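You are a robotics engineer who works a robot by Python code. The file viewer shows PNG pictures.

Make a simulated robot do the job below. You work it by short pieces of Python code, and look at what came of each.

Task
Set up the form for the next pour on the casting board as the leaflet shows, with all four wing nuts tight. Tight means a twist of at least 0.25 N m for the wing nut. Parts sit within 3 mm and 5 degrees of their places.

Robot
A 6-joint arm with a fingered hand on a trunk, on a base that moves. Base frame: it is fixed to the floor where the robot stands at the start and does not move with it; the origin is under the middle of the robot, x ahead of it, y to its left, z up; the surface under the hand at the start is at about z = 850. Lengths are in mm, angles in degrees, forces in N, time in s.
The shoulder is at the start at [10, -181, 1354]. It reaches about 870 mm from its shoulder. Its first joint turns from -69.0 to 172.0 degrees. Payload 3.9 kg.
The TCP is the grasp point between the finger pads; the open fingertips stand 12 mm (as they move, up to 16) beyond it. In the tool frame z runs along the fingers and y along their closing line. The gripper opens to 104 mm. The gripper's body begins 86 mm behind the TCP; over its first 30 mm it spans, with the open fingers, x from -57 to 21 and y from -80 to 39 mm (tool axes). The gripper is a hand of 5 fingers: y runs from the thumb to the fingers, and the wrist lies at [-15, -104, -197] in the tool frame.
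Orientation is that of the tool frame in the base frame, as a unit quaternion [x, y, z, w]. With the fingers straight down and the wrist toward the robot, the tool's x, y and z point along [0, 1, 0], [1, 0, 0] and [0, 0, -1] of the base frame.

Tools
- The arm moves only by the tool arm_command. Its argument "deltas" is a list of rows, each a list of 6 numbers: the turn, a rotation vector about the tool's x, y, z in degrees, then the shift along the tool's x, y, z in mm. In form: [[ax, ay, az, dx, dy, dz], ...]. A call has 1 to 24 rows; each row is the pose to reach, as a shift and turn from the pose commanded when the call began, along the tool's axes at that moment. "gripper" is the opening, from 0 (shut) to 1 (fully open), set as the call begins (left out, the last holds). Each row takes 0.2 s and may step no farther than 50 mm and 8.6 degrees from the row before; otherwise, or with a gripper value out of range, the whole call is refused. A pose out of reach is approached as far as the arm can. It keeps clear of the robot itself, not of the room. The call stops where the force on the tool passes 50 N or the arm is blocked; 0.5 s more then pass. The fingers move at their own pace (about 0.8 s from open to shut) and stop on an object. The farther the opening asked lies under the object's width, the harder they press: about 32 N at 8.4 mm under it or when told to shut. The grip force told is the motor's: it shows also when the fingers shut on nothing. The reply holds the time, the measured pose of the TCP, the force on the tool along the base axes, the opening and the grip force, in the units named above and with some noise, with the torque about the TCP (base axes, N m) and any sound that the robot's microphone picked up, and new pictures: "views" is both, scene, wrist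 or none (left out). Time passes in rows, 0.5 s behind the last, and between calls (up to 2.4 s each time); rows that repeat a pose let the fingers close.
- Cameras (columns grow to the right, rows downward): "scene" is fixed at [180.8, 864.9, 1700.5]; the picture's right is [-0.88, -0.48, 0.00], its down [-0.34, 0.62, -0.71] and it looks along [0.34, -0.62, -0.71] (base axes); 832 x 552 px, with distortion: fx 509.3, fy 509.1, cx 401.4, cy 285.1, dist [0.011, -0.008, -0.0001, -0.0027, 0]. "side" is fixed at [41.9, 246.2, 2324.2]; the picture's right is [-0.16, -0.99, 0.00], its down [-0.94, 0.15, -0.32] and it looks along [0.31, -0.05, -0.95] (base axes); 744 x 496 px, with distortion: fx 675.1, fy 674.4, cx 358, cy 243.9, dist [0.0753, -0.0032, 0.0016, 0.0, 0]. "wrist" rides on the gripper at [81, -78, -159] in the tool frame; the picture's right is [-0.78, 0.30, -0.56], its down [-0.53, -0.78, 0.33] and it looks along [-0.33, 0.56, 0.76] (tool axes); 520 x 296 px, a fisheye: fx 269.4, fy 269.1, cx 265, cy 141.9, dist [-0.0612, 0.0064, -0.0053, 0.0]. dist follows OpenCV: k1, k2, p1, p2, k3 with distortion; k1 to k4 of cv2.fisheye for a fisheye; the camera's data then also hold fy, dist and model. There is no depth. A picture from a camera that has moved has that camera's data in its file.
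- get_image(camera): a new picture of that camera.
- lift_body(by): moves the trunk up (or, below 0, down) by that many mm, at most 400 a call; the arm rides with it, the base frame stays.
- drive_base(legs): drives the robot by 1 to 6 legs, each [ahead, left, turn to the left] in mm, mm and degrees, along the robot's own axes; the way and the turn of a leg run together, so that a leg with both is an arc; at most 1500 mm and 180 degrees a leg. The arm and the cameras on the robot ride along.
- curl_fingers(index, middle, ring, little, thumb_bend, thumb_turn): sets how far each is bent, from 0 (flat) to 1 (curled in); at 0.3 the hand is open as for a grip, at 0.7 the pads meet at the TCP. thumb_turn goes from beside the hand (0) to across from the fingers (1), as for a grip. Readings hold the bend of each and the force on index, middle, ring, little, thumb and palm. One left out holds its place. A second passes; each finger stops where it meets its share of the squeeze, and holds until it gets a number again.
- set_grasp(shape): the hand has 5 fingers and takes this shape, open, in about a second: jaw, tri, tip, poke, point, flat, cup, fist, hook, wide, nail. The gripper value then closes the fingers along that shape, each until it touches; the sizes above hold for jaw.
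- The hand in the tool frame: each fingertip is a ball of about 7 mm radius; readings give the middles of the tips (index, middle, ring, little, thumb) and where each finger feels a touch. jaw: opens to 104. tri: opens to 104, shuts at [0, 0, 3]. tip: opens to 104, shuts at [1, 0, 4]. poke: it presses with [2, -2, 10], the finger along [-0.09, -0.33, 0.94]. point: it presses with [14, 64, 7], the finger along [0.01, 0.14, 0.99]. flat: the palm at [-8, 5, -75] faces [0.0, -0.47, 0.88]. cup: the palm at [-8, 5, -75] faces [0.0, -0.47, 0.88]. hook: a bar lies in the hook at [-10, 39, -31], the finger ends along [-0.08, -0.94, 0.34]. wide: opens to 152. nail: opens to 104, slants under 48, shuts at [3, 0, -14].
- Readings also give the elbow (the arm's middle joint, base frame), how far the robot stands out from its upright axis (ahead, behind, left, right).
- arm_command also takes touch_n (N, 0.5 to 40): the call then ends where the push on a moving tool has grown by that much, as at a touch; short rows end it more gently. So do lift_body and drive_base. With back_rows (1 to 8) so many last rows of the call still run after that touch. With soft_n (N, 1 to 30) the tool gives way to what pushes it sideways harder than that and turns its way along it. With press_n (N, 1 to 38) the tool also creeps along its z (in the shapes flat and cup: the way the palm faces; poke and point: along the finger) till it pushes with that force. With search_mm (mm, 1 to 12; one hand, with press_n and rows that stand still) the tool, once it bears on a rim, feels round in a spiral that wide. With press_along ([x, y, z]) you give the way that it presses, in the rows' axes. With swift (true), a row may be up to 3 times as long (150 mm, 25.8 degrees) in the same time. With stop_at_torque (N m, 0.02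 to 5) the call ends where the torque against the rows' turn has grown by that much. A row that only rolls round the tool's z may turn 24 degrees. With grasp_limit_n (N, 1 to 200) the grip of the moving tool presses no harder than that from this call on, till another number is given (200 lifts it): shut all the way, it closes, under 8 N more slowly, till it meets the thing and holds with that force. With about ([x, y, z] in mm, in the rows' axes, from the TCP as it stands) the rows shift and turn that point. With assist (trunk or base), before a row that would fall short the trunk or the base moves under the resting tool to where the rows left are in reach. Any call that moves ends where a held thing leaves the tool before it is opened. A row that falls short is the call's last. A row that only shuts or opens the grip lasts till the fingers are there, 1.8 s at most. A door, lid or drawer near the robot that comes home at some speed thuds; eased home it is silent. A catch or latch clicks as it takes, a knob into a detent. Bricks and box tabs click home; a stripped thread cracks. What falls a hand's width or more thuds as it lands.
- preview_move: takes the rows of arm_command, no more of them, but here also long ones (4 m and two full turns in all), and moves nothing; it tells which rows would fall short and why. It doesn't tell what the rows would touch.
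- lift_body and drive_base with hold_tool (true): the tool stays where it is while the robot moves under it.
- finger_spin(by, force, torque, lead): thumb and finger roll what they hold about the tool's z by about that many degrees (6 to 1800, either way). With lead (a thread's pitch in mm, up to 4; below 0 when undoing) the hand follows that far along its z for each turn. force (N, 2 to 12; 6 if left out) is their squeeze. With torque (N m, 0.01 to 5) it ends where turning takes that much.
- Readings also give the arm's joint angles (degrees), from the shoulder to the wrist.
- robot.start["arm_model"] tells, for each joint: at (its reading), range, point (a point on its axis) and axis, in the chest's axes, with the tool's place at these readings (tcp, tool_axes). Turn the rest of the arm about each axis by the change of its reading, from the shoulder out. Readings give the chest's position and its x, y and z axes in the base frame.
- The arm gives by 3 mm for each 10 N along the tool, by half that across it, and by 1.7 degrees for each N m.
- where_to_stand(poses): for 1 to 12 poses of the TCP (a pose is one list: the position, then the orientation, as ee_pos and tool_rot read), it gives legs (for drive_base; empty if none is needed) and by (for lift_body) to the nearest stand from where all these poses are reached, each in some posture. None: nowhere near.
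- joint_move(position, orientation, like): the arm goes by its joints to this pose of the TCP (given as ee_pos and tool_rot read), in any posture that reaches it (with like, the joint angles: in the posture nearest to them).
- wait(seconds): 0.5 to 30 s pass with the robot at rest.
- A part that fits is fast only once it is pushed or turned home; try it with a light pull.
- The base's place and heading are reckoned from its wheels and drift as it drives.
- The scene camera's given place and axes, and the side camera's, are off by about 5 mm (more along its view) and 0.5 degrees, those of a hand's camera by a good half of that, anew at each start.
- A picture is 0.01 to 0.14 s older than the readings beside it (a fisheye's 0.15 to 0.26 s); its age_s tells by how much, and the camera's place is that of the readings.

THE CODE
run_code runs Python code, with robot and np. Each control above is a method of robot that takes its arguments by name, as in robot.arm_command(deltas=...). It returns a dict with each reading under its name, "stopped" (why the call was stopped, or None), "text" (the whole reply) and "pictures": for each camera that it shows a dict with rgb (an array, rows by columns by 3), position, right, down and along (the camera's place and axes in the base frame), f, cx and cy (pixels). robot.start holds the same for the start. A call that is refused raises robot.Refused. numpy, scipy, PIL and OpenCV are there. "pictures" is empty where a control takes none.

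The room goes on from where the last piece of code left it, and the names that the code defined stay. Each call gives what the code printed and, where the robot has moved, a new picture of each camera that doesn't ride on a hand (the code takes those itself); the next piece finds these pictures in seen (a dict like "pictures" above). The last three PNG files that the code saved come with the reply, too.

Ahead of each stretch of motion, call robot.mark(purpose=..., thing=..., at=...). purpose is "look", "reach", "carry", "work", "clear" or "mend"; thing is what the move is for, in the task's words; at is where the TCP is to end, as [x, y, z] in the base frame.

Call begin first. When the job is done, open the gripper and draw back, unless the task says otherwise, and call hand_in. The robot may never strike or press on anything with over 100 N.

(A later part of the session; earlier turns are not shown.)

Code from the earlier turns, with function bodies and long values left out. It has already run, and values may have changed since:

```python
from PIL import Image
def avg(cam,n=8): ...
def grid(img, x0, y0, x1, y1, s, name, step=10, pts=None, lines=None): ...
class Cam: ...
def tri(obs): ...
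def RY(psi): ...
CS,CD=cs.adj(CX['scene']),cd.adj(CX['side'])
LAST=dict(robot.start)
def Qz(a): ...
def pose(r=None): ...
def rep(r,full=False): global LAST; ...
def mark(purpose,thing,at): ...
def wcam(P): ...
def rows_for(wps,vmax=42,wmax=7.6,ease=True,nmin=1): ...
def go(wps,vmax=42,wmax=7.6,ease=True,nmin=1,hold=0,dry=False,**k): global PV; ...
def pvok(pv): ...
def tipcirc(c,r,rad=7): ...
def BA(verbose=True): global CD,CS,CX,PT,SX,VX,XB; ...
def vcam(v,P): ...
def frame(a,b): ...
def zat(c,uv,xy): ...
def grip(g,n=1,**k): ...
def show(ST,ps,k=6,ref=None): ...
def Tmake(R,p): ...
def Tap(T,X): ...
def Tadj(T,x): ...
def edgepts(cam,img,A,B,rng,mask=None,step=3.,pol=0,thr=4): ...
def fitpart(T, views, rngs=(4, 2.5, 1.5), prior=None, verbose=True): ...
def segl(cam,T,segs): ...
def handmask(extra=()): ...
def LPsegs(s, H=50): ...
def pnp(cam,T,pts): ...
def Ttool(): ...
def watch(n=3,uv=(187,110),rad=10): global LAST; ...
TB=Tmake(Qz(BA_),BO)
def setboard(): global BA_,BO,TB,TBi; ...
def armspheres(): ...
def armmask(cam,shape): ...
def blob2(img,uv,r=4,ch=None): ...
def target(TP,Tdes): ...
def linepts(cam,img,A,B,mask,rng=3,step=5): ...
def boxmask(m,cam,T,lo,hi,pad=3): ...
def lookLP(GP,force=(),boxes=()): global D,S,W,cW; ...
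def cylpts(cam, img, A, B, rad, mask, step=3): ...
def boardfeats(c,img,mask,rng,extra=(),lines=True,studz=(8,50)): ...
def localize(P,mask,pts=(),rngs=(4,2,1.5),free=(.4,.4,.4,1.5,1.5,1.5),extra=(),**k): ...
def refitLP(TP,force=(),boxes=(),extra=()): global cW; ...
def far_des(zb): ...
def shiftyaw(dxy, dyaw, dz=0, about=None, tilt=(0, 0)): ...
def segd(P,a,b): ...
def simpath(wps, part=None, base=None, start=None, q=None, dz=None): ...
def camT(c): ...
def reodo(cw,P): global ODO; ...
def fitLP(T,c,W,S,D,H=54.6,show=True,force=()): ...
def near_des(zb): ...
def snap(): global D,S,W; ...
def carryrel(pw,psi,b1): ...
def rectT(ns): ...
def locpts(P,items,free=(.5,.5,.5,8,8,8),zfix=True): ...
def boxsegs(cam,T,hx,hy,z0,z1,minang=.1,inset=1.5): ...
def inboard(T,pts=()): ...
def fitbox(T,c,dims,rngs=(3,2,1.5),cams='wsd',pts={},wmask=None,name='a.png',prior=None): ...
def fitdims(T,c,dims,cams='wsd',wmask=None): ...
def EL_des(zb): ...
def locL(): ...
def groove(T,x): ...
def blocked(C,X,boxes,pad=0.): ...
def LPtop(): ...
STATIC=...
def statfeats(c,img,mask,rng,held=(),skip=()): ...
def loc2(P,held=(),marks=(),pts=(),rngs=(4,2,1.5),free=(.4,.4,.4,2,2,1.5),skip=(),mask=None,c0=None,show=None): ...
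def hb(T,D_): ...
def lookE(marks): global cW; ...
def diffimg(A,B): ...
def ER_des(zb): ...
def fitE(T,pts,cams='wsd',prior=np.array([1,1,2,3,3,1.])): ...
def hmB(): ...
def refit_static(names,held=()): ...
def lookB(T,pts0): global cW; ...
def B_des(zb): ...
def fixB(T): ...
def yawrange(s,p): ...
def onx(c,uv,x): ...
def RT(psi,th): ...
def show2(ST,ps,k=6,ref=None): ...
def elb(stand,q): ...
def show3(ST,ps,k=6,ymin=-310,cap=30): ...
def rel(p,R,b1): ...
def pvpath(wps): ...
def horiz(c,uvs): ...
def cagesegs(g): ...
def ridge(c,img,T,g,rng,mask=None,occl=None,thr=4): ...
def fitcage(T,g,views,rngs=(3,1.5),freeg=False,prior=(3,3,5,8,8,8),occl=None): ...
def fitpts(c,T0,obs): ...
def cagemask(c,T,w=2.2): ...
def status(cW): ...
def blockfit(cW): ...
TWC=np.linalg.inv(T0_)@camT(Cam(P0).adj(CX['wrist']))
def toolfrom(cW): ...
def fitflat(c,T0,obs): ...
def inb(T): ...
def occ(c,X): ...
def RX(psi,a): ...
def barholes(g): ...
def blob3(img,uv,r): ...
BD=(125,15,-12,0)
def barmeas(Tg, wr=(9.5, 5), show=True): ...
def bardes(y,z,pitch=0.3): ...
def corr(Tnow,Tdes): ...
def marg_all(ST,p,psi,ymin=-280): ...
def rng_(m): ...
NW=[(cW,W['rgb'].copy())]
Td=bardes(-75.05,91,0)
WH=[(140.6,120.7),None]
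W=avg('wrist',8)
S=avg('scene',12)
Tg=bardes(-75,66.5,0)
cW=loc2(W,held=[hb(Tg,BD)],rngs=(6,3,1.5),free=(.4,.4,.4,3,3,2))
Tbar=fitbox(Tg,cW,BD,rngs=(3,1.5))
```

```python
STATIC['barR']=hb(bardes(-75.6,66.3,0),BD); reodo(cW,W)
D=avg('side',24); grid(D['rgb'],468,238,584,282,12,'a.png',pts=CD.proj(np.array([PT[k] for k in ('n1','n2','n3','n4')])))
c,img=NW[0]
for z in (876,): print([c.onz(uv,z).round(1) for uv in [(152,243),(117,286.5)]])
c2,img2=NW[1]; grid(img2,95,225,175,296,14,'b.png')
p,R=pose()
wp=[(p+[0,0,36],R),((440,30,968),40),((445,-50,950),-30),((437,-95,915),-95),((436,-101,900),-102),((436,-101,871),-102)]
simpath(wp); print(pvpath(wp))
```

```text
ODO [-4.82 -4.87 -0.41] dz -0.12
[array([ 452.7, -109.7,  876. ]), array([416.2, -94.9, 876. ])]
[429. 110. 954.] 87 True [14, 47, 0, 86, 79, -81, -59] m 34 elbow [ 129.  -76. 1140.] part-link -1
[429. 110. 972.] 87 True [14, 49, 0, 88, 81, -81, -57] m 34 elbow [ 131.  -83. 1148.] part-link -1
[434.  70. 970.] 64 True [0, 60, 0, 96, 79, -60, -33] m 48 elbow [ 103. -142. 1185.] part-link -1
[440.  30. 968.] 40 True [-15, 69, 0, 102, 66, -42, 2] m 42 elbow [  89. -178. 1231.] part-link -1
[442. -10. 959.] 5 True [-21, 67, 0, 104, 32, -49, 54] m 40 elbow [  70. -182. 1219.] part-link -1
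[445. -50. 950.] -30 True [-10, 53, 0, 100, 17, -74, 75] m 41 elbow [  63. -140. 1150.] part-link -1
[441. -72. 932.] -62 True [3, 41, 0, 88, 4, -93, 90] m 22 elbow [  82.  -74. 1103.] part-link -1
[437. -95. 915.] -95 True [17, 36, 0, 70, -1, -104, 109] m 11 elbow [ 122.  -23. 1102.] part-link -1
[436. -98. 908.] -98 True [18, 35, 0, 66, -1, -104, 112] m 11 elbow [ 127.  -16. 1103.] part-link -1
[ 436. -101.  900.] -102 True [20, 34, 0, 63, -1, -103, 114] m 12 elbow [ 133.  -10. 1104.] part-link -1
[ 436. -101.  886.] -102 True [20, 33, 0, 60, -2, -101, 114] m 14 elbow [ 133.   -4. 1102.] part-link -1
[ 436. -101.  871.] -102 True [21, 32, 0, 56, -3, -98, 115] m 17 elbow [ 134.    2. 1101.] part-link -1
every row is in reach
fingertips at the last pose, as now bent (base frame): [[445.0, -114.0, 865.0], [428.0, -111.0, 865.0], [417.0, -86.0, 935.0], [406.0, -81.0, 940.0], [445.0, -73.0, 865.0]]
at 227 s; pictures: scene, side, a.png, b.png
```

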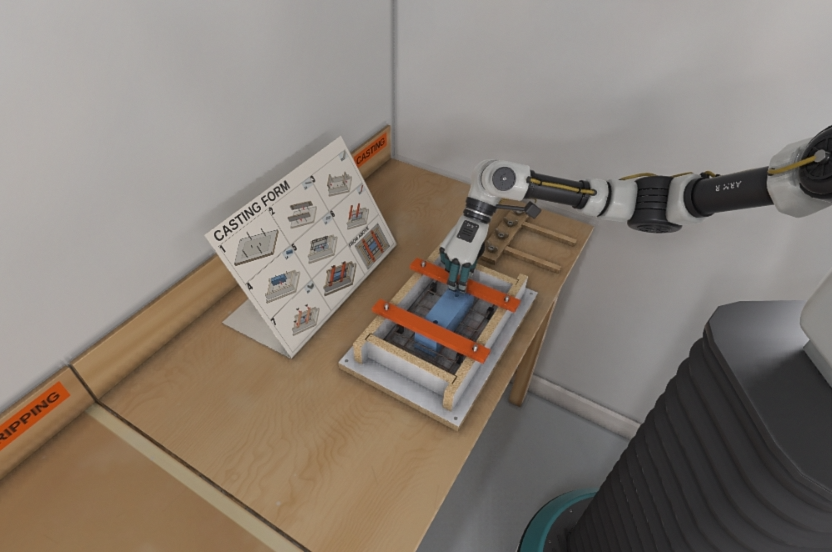

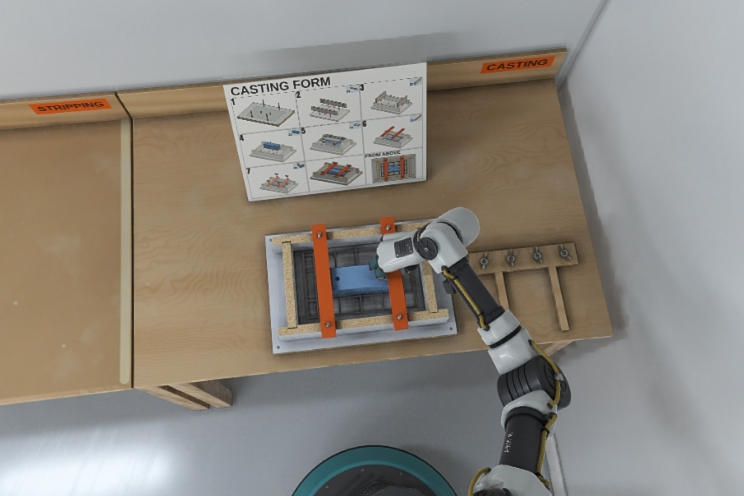

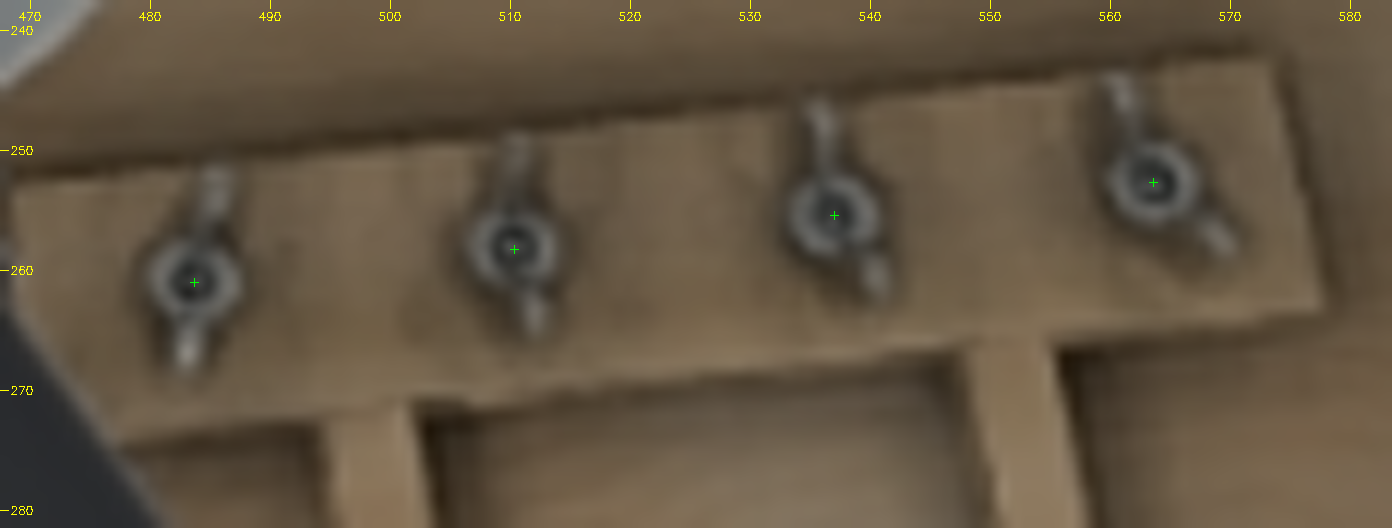

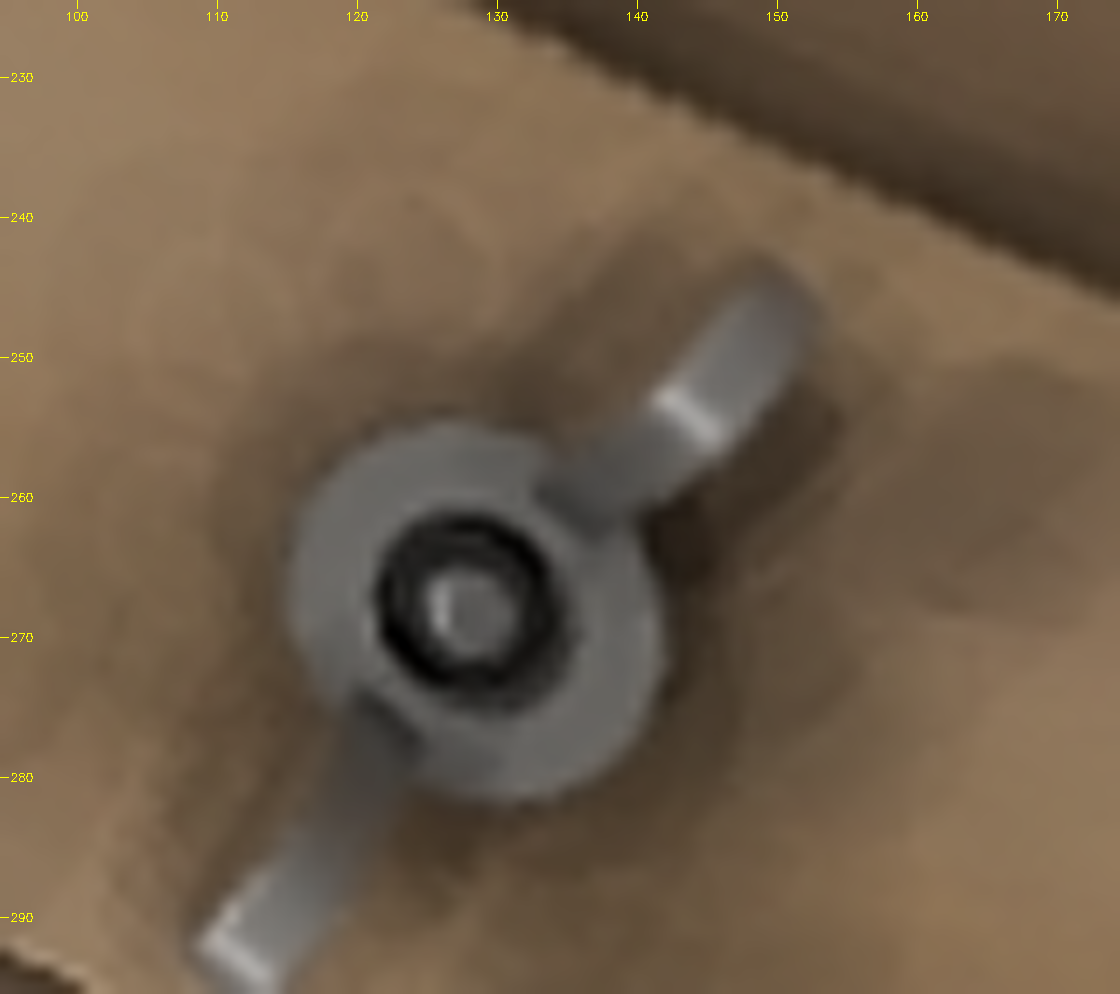

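```python
NY={}
for k,(a,b) in dict(n1=((485.8,251),(483,268)),n2=((510.6,248.7),(512.3,265)),n3=((535.6,245.7),(541,262)),n4=((560.3,243.5),(569.8,258.5))).items():
    d=CD.onz(a,876)-CD.onz(b,876); NY[k]=np.degrees(np.arctan2(d[1],d[0]))
print(NY,{k:PT[k] for k in NY})
mark('clear','orange bar',p+[0,0,36])
rows=np.vstack([[[0,0,0,0,0,-1.5]],rows_for([(p+[0,0,34],R)],vmax=20)])
rep(robot.arm_command(deltas=rows.round(3).tolist(),gripper=36/104))
n=PT['n1']; ps=-110
mark('reach','wing nut',(n[0],n[1],872))
go([((440,30,968),40),((445,-50,950),-30)],ease=False,wmax=8.2)
go([((438,-95,918),-95),((n[0],n[1],898),ps)],hold=2,wmax=7.5)
snap(); print(LAST['fingertips'])
Image.fromarray(W['rgb']).resize((1560,888),Image.BICUBIC).save('w.png')
```

```text
{'n1': np.float64(-21.46282303528191), 'n2': np.float64(-7.769803794632584), 'n3': np.float64(3.5238385789886797), 'n4': np.float64(17.139587647279722)} {'n1': array([ 436.83, -100.19,  867.84]), 'n2': array([ 433.68, -160.37,  867.84]), 'n3': array([ 430.67, -220.39,  867.84]), 'n4': array([ 427.63, -280.32,  867.84])}
t 228.4 stop None p [425.1 111.1 968.1] ypr [87.06  1.35 -0.73] F [-0.5, -0.3, -0.3] M [0.0, -0.02, 0.03] gap 33.9 gf 0.0 q [15, 47, 0, 89, 78, -82, -56]
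t 232.6 stop None p [447.3 -49.8 949.5] ypr [-30.   0.   0.] F [-0.9, -0.1, 1.4] M [0.0, -0.02, -0.01] gap 33.8 gf 0.0 q [-7, 50, 0, 99, 14, -76, 72]
t 236.1 stop None p [ 435.5 -100.5  897.1] ypr [-110.11    0.11   -0.02] F [0.2, 0.3, 0.8] M [0.0, -0.03, 0.01] gap 33.8 gf 0.2 q [25, 32, 0, 56, -3, -105, 120]
[[9.2, 24.9, 4.2], [-8.5, 25.4, 4.9], [-24.6, -7.1, -55.3], [-37.1, -8.0, -62.3], [0.1, -26.1, 3.5]]
at 236 s; pictures: scene, side, w.png
```

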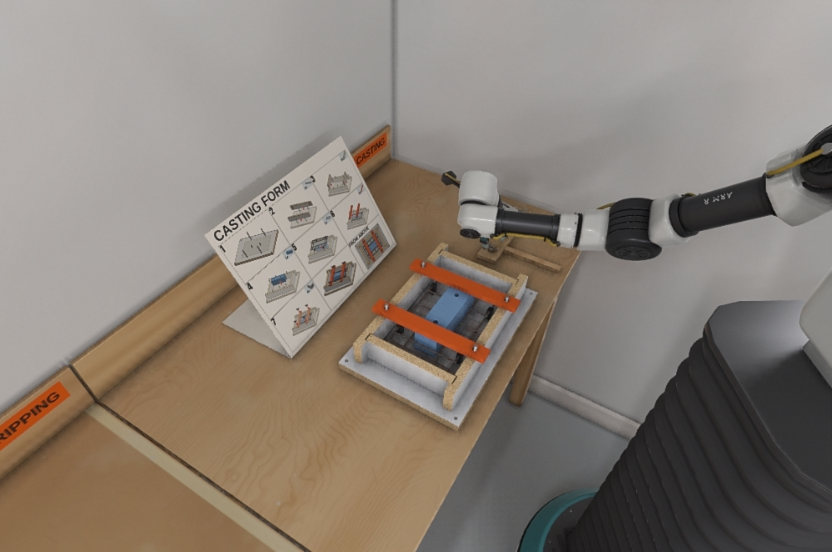

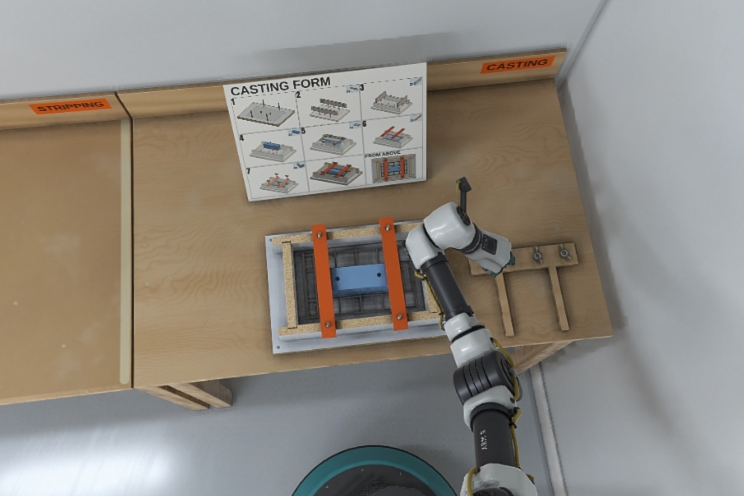

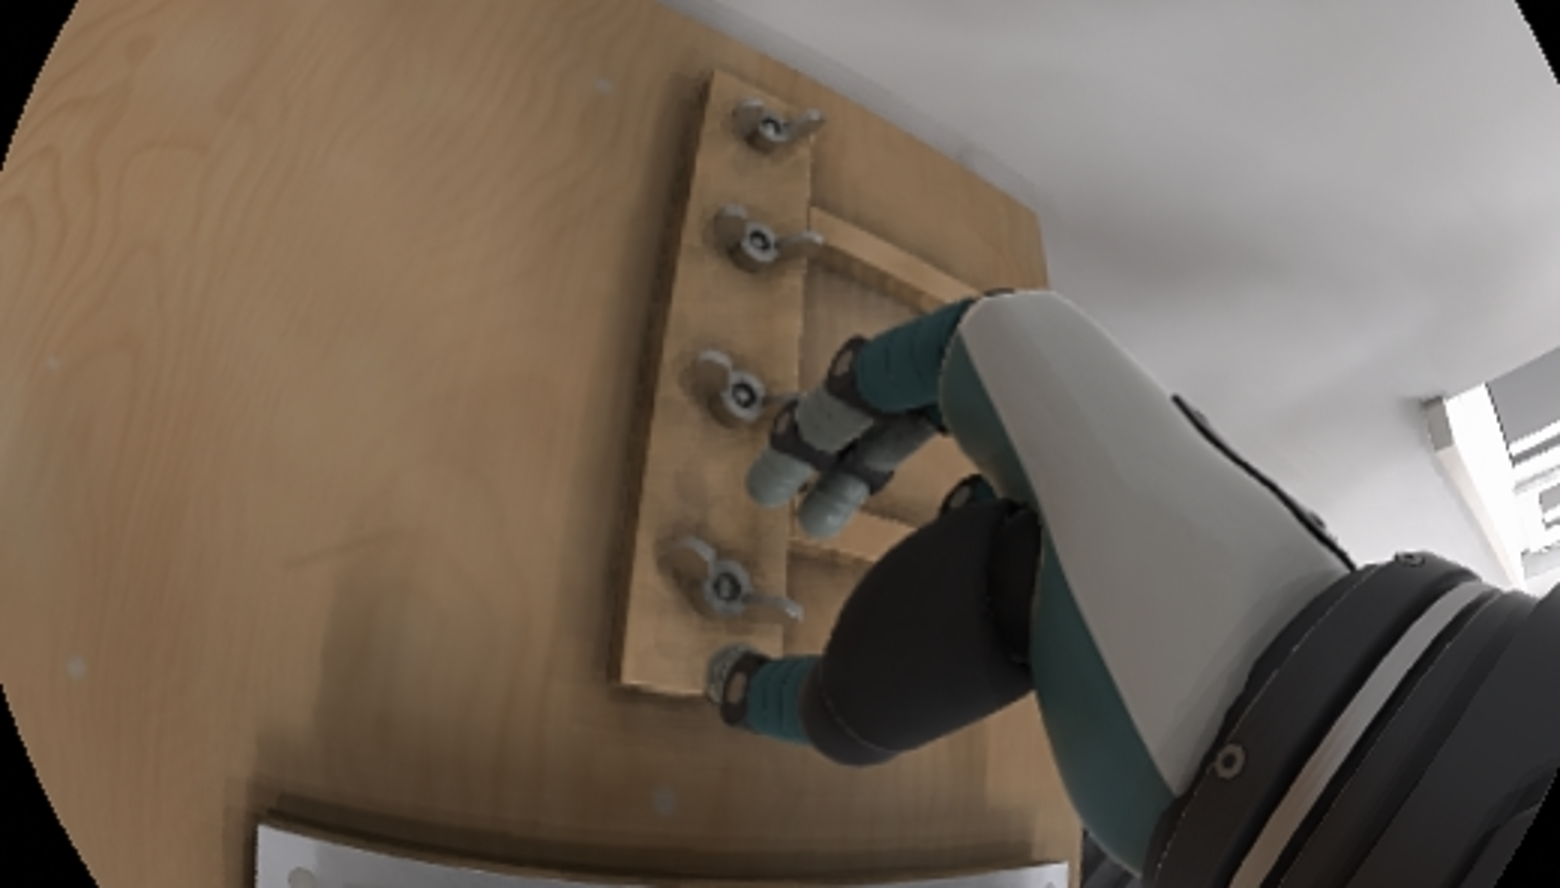

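```python
c=wcam(W)
its=[(k,blob2(W['rgb'],uv,r)) for k,uv,r in [('n1',(242.3,196),5.5),('n2',(248,131.5),5),('n3',(253,80.5),4),('n4',(256.5,42.5),3.3)]]
for k,uv in its: print(k,uv.round(1),c.onz(uv,867.84).round(1),PT[k].round(1))
X,res=tri([(c,its[0][1]),(NW[0][0],(132,262.8))]); print('stereo',X,res)
X,res=tri([(c,its[0][1]),(NW[1][0],(128.3,268.2))]); print('stereo',X,res)
grid(W['rgb'],212,168,277,218,18,'a.png')
grid(W['rgb'],220,105,285,155,18,'b.png')
```

```text
n1 [242.3 195. ] [ 433.5 -105.3  867.8] [ 436.8 -100.2  867.8]
n2 [248.  131.1] [ 430.2 -165.4  867.8] [ 433.7 -160.4  867.8]
n3 [253.1  79.4] [ 427.  -226.4  867.8] [ 430.7 -220.4  867.8]
n4 [257.   40.8] [ 424.1 -286.8  867.8] [ 427.6 -280.3  867.8]
stereo [ 435.61 -102.59  872.28] [array([0.32, 1.88]), array([2.33, 0.23])]
stereo [ 435.56 -102.4   872.37] [array([0.42, 2.09]), array([3.01, 0.23])]
at 236 s; pictures: a.png, b.png
```

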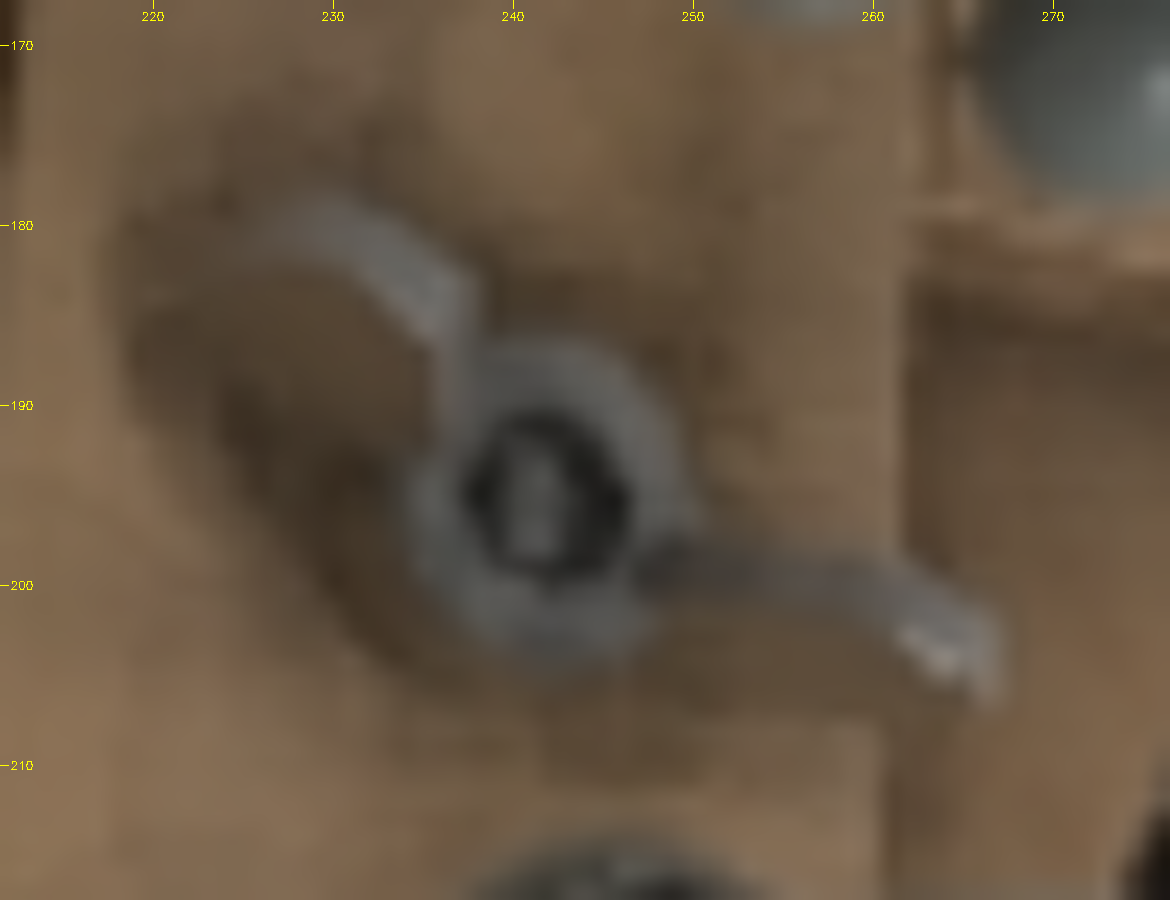

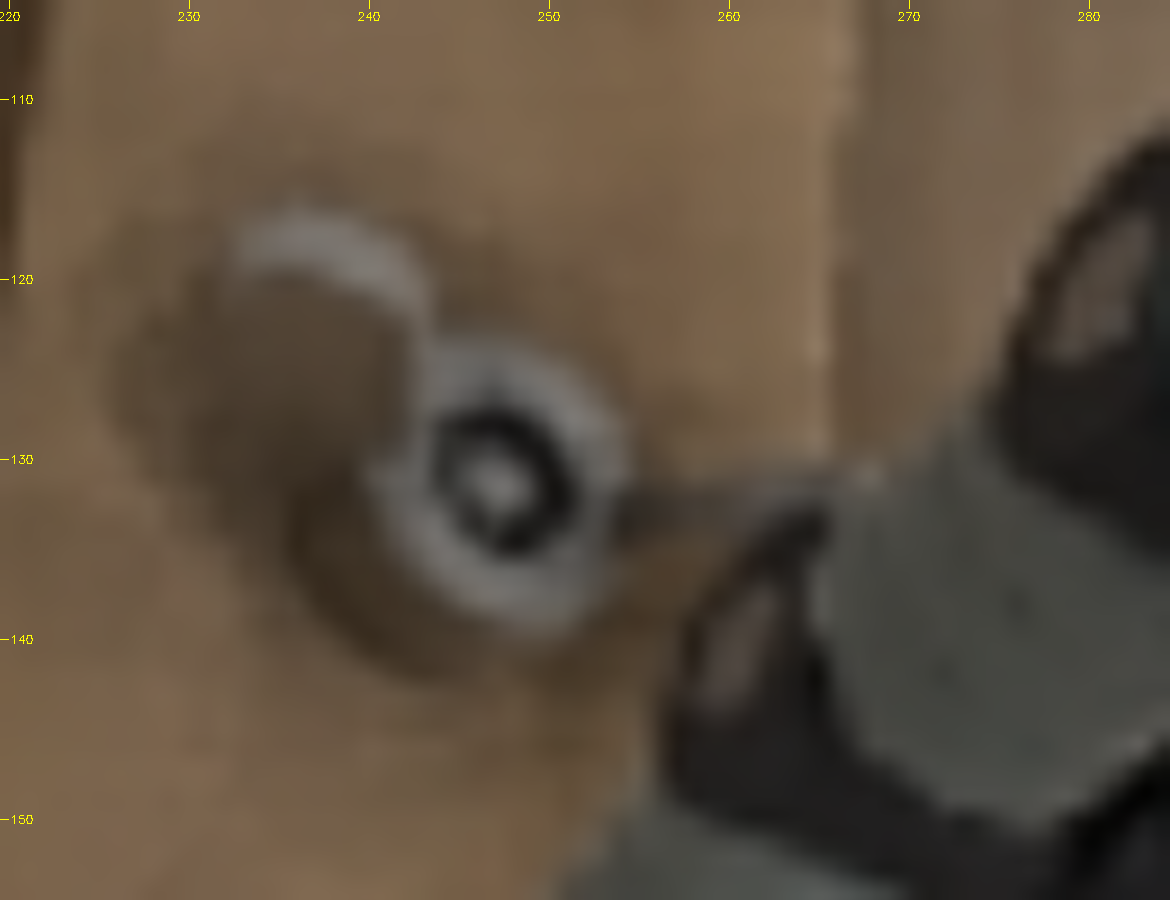

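```python
TWC2=TWC.copy(); TWC2[:3,3]-=[0,2.3,2.9]
def toolray(uv,P=None):
    ct=Cam(P or W).adj(CX['wrist']); return TWC2[:3,3],TWC2[:3,:3]@(ct.R@ct.ray(uv))
def toolpt(uv,z):
    o,d=toolray(uv); return o+d*(z-o[2])/d[2]
def toolproj(X):
    ct=Cam(W).adj(CX['wrist']); return ct.proj(Tap(camT(ct)@np.linalg.inv(TWC2),np.array(X,float)))
p,R=pose(); X=toolpt(its[0][1],p[2]-871.3); print(X,[toolpt(uv,p[2]-871.3).round(1) for k,uv in its])
d=R@(X-[0,.5,0]); d[2]=0; print(d)
go([(p+d+[0,0,-9],RY(-111)),(p+d+[0,0,-27],RY(-111))],vmax=3.2,ease=False,touch_n=2.5,gripper=30/104)
print(LAST['touch'],LAST['fingertips'])
W=avg('wrist',8); print(toolpt(blob2(W['rgb'],toolproj([0,.5,2.5]),6),2.5))
grid(W['rgb'],215,140,305,240,10,'a.png',pts=toolproj([[0,.5,2.5]]+LAST['fingertips'][:2]+LAST['fingertips'][4:]))
```

```text
[ 0.04  2.87 25.8 ] [array([ 0. ,  2.9, 25.8]), array([17.3, 60.4, 25.8]), array([ 34.9, 118.9,  25.8]), array([ 52.8, 176.8,  25.8])]
[-0.77 -2.19  0.  ]
t 238.7 stop stopped in row 9: the force on the tool changed by as much as was asked; the commanded pose now lies on the row's line, as far along as the tool got p [ 438.2 -103.7  873.7] ypr [-110.92    0.16    0.2 ] F [1.0, 0.3, 0.4] M [0.0, 0.02, 0.0] gap 29.6 gf 0.0 q [27, 31, 0, 49, -4, -100, 120]
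[[13.2, 22.5, 12.6], None, None, None, None] [[8.7, 21.6, 4.4], [-8.5, 22.1, 3.4], [-24.6, -6.5, -56.1], [-36.5, -7.6, -61.5], [0.2, -23.0, 3.2]]
[-1.78 -0.37  2.5 ]
at 239 s; pictures: scene, side, a.png
```

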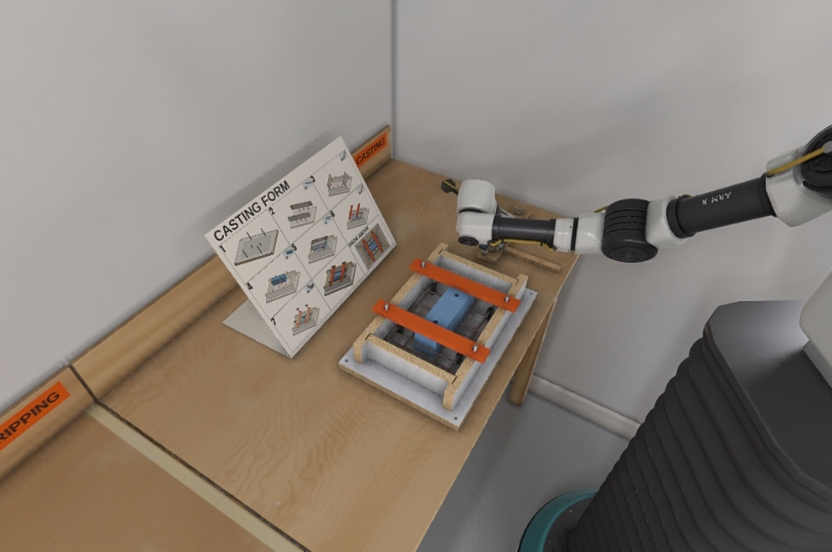

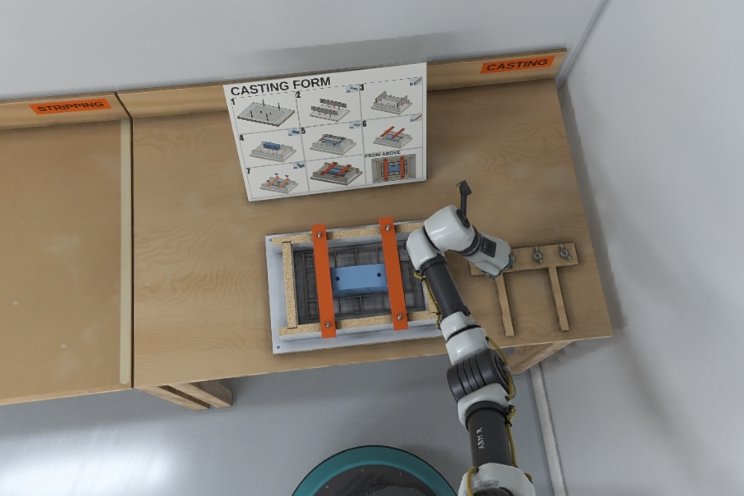

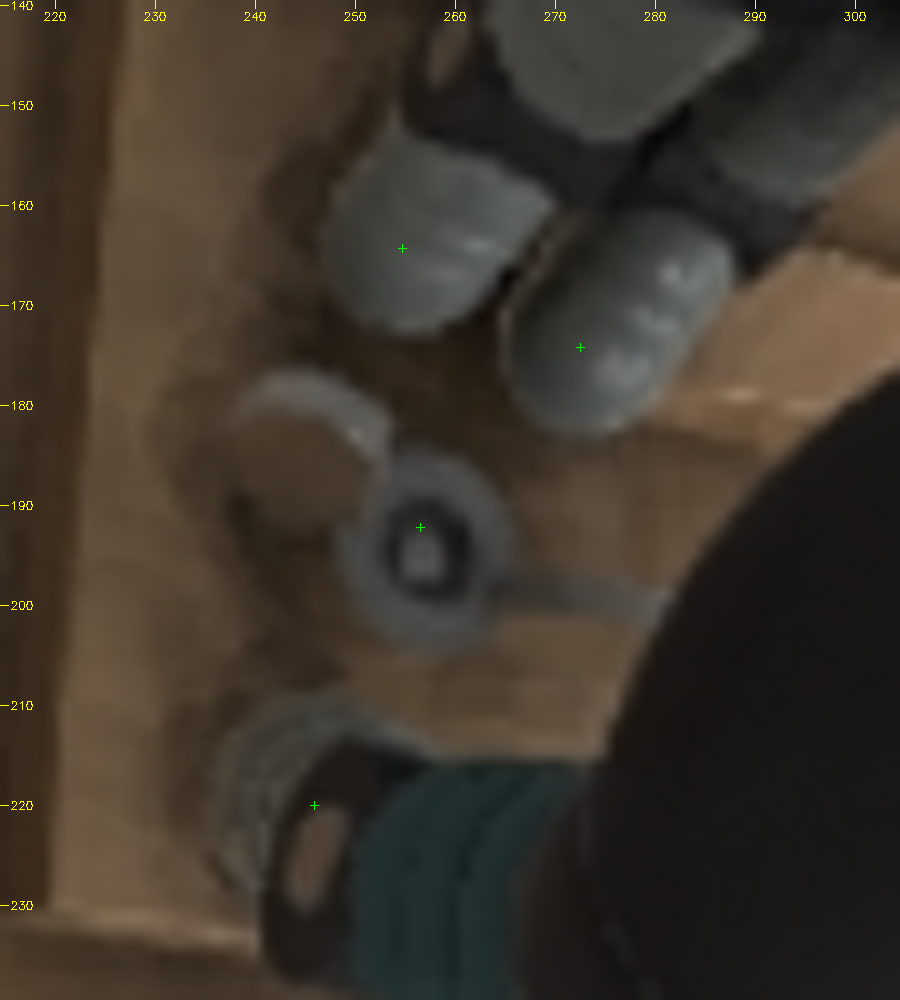

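```python
rep(robot.arm_command(deltas=[[0,0,0,-1.7,-.6,0]]*4,gripper=0,grasp_limit_n=7.5))
print(LAST['touch'],LAST['fingertips'],LAST['finger forces'])
W=avg('wrist',8); print(toolpt(blob2(W['rgb'],toolproj([0,.5,2.5]),6),2.5))
grid(W['rgb'],215,140,305,240,10,'a.png',pts=toolproj([[0,.5,2.5]]+LAST['fingertips'][:2]+LAST['fingertips'][4:]))
```

```text
t 239.9 stop None p [ 435.1 -102.6  875.2] ypr [-110.92    0.16    0.2 ] F [-0.8, 0.6, -0.5] M [0.01, -0.02, 0.02] gap 6.8 gf 5.4 q [26, 31, 0, 50, -4, -101, 121]
[[6.2, 4.7, 5.3], [-5.6, 4.5, 4.4], None, None, [-0.3, -9.4, 3.7]] [[9.6, 9.9, 5.4], [-9.5, 9.8, 3.9], [-24.6, -6.5, -56.1], [-36.5, -7.6, -61.5], [0.2, -15.2, 2.9]] [2.3, 1.3, 0.1, 0.0, 3.5, 0.0]
[1.03 4.99 2.5 ]
at 240 s; pictures: scene, side, a.png
```

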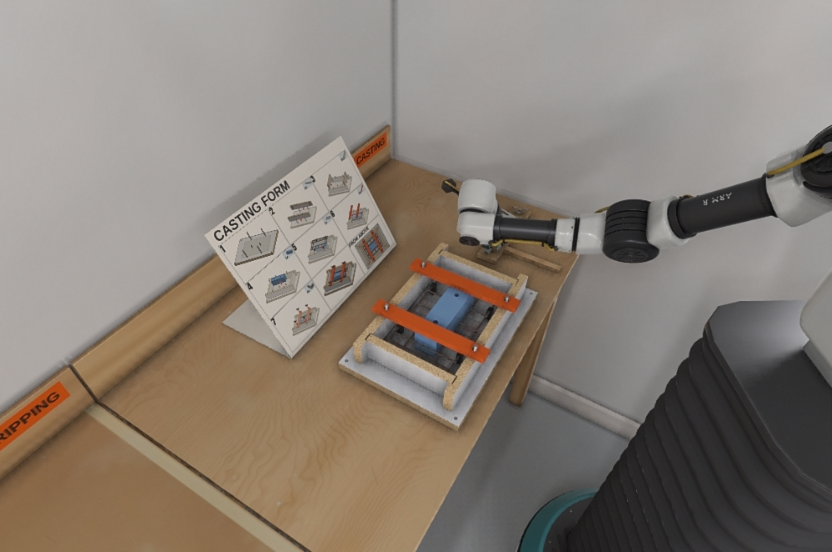

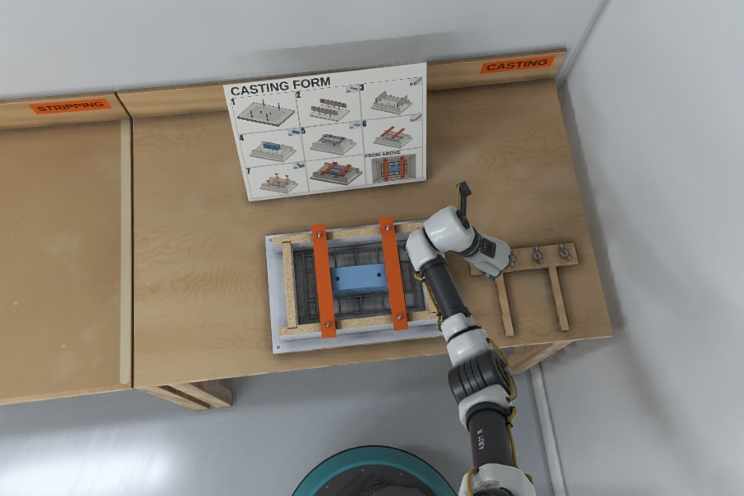

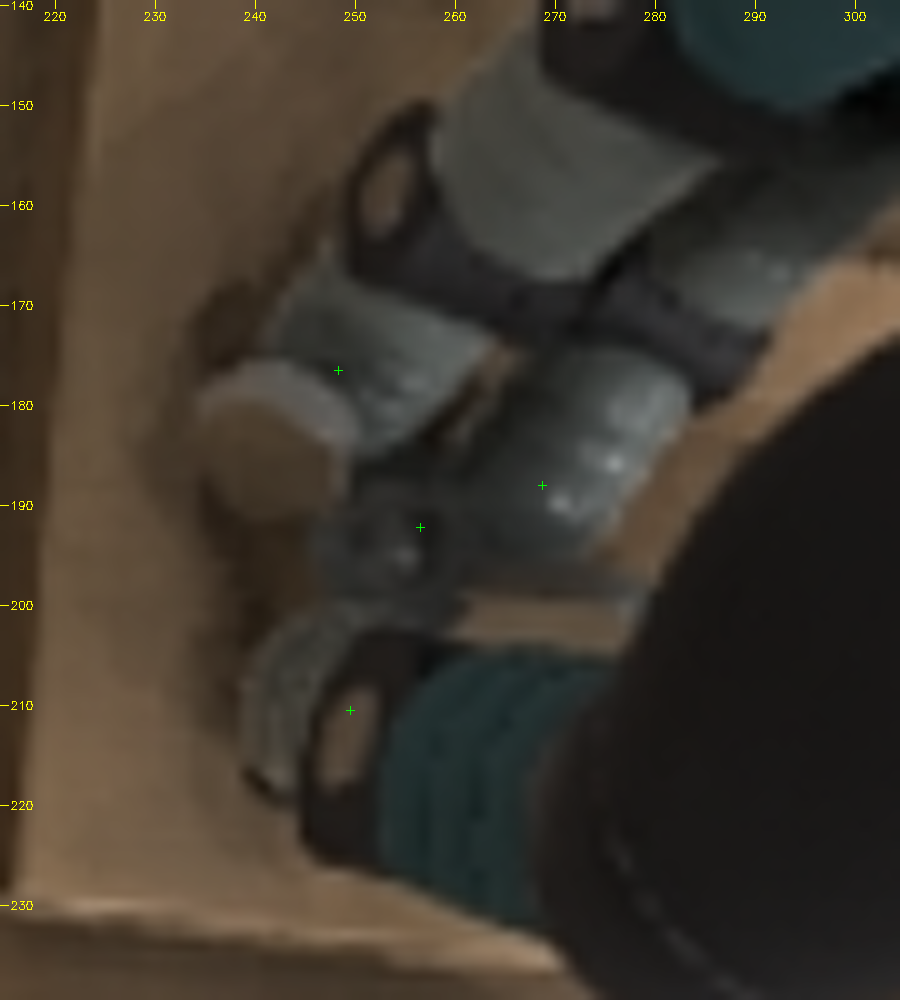

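```python
SW={k:Tap(TB,np.array([a,b,76.5])) for k,(a,b) in dict(sFL=(99.9,75.1),sNL=(-99.7,75),sFR=(99.8,-75.1),sNR=(-99.6,-75)).items()}
mark('carry','wing nut',SW['sFL']+[0,0,13])
p,R=pose()
go([(p+[0,0,24],R)],vmax=7,hold=1,grasp_limit_n=9)
print(LAST['touch'],LAST['finger forces'])
W=avg('wrist',8); grid(W['rgb'],215,140,305,240,10,'a.png',pts=toolproj([[0.3,-1.1,2.5]]))
s=SW['sFL']
wp1=[((440,-85,935),-95),((460,-10,980),-50),((490,90,988),-5)]; wp2=[((520,200,988),45),((s[0],s[1],978),72)]
simpath(wp1+wp2+[((s[0],s[1],957),72),((s[0],s[1],957),10),((s[0],s[1],957),-48)]); print(pvpath(wp1+wp2+[((s[0],s[1],957),72),((s[0],s[1],957),10),((s[0],s[1],957),-48)]))
```

```text
t 241.4 stop stopped in row 6: the held thing left the tool; the commanded pose is now the measured one p [ 434.3 -103.4  894.2] ypr [-110.92    0.16    0.2 ] F [-0.9, -1.2, 1.2] M [0.01, 0.0, -0.01] gap 0.1 gf 4.3 q [25, 32, 0, 56, -2, -105, 120]
[None, [-10.8, 1.3, 10.0], None, None, None] [0.1, 0.8, 0.1, 0.0, 0.0, 0.1]
[437. -94. 915.] -103 True [21, 34, 0, 64, -1, -106, 114] m 9 elbow [ 136.   -8. 1108.] part-link -1
[440. -85. 935.] -95 True [18, 35, 0, 72, -1, -107, 108] m 8 elbow [ 127.  -19. 1105.] part-link -1
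[450. -48. 958.] -72 True [13, 35, 0, 84, -3, -103, 92] m 12 elbow [ 109.  -28. 1096.] part-link -1
[460. -10. 980.] -50 True [10, 36, 0, 94, 0, -96, 76] m 19 elbow [  99.  -40. 1095.] part-link -1
[475.  40. 984.] -27 True [11, 34, 0, 97, 3, -87, 58] m 28 elbow [  97.  -29. 1089.] part-link -1
[490.  90. 988.] -5 True [14, 32, 0, 96, 11, -79, 37] m 36 elbow [ 105.  -15. 1088.] part-link -1
[505. 145. 988.] 20 True [20, 30, 0, 92, 23, -75, 11] m 40 elbow [ 125.   11. 1092.] part-link -1
[520. 200. 988.] 45 True [30, 26, 0, 81, 36, -77, -18] m 38 elbow [ 158.   52. 1110.] part-link -1
[528. 228. 983.] 58 True [37, 24, 0, 71, 41, -79, -35] m 36 elbow [ 180.   80. 1129.] part-link -1
[536. 255. 978.] 72 True [47, 21, 0, 55, 44, -81, -53] m 34 elbow [ 206.  113. 1162.] part-link -1
[536. 255. 968.] 72 True [47, 21, 0, 53, 44, -79, -54] m 36 elbow [ 205.  114. 1161.] part-link -1
[536. 255. 957.] 72 True [47, 20, 0, 51, 44, -78, -55] m 37 elbow [ 205.  116. 1161.] part-link -1
[536. 255. 957.] 41 True [36, 17, 0, 69, 25, -70, -17] m 40 elbow [ 163.  114. 1112.] part-link -1
[536. 255. 957.] 10 True [34, 10, 0, 70, -2, -69, 18] m 33 elbow [ 140.  146. 1097.] part-link -1
[536. 255. 957.] -19 True [38, 4, 0, 61, -24, -74, 49] m 27 elbow [ 141.  183. 1109.] part-link -1
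[536. 255. 957.] -48 True [48, 1, 0, 42, -35, -82, 80] m 24 elbow [ 166.  218. 1151.] part-link -1
every row is in reach
fingertips at the last pose, as now bent (base frame): [[550.0, 265.0, 954.0], [536.0, 253.0, 954.0], [517.0, 251.0, 1013.0], [507.0, 243.0, 1020.0], [535.0, 268.0, 955.0]]
at 241 s; pictures: scene, side, a.png
```

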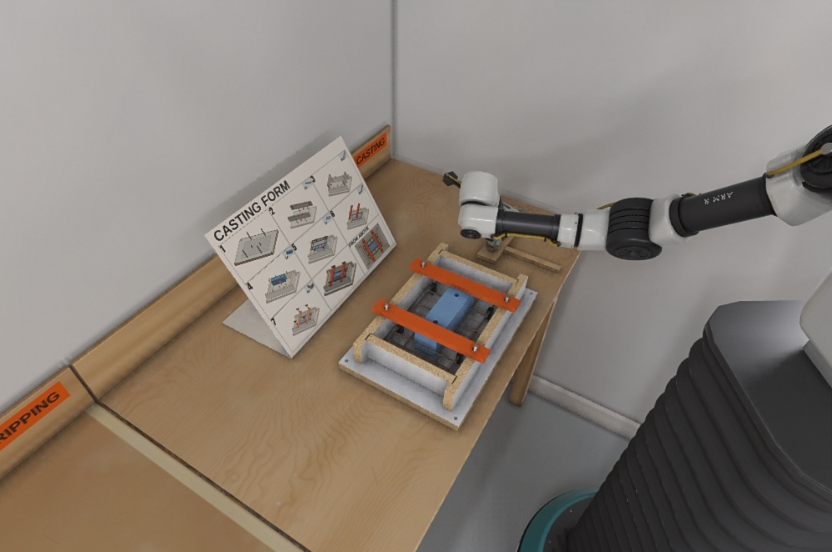

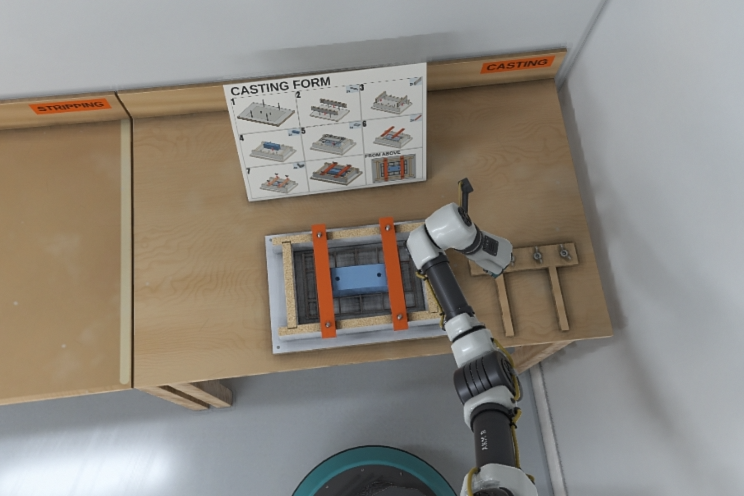

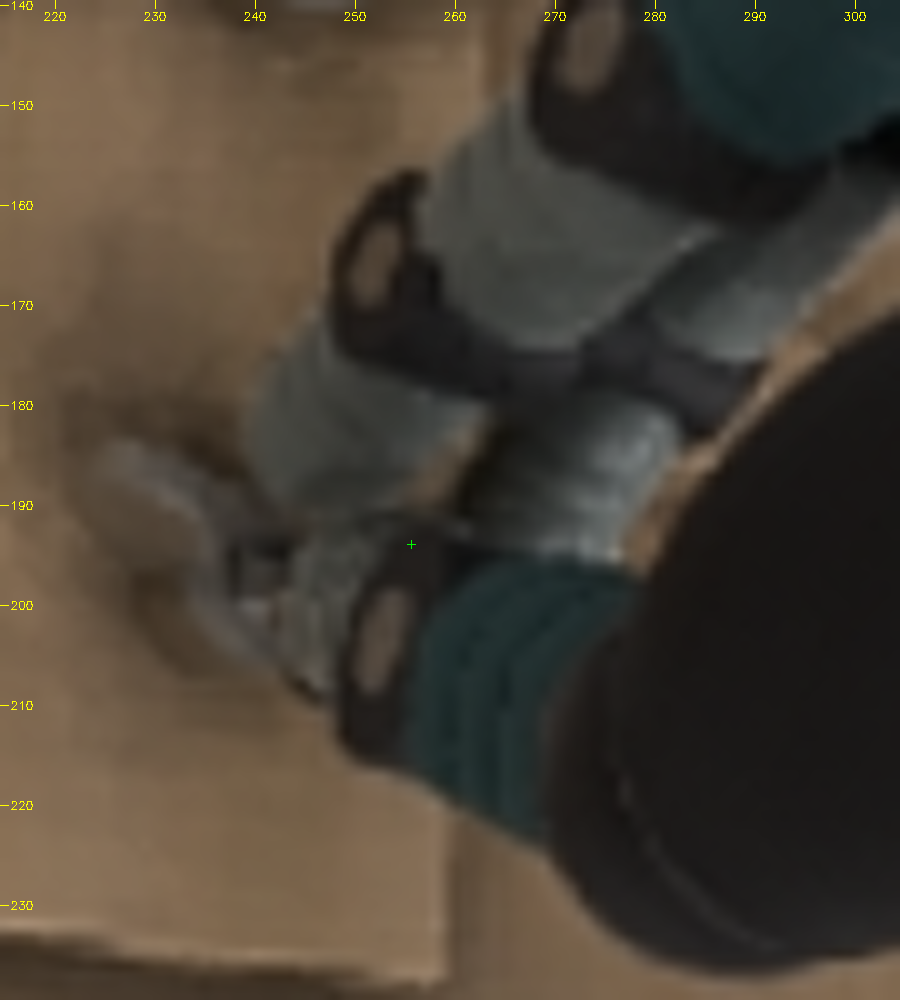

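```python
print(LAST['text'])
W=avg('wrist',16); S=avg('scene',16)
g=(np.clip((W['rgb']/255.)**.75*1.5,0,1)*255).astype(np.uint8)
grid(g,210,165,280,220,16,'a.png')
g=(np.clip((S['rgb']/255.)**.75*1.4,0,1)*255).astype(np.uint8)
grid(g,470,225,520,265,20,'b.png')
```

```text
t: 241.4
ee_pos: [441.3, -98.2, 894.2]
tool_rot: [0.984, -0.178, -0.002, -0.001]
wrist_force: [-0.9, -1.2, 1.2]
moment: [0.01, 0.0, -0.01]
finger_gap: 0.1
grasp_force: 4.3
shape: tri
bend: [0.7, 0.71, 0.95, 0.96, 0.7, 1.0]
finger forces: [0.1, 0.8, 0.1, 0.0, 0.0, 0.1]
fingertips: [[8.5, 4.0, 4.4], [-9.5, 3.9, 4.4], [-25.2, -7.4, -55.1], [-36.3, -7.2, -61.7], [0.2, -7.2, 3.1]]
touch: [-, [-10.8, 1.3, 10.0], -, -, -]
joint angles: [24.9, 32.5, 0.0, 55.8, -2.2, -105.3, 120.3]
elbow: [153.8, 8.5, 1116.0]
joints allow a turn about the tool's z of: [30.0, -130.0]
trunk travel left (down, up): [-458.0, -1.0]
robot x, y, heading: [-160.3, 240.2, 30.6]
stands out: [484.0, 312.0, 292.0, 637.0]
chest position: [-186.1, 219.1, 1355.1]
chest axes: [[0.8626, 0.5059, -0.0006], [-0.5059, 0.8626, 0.0036], [0.0024, -0.0028, 1.0]]
stopped in row 6: the held thing left the tool; the commanded pose is now the measured one
at 241 s; pictures: a.png, b.png
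```

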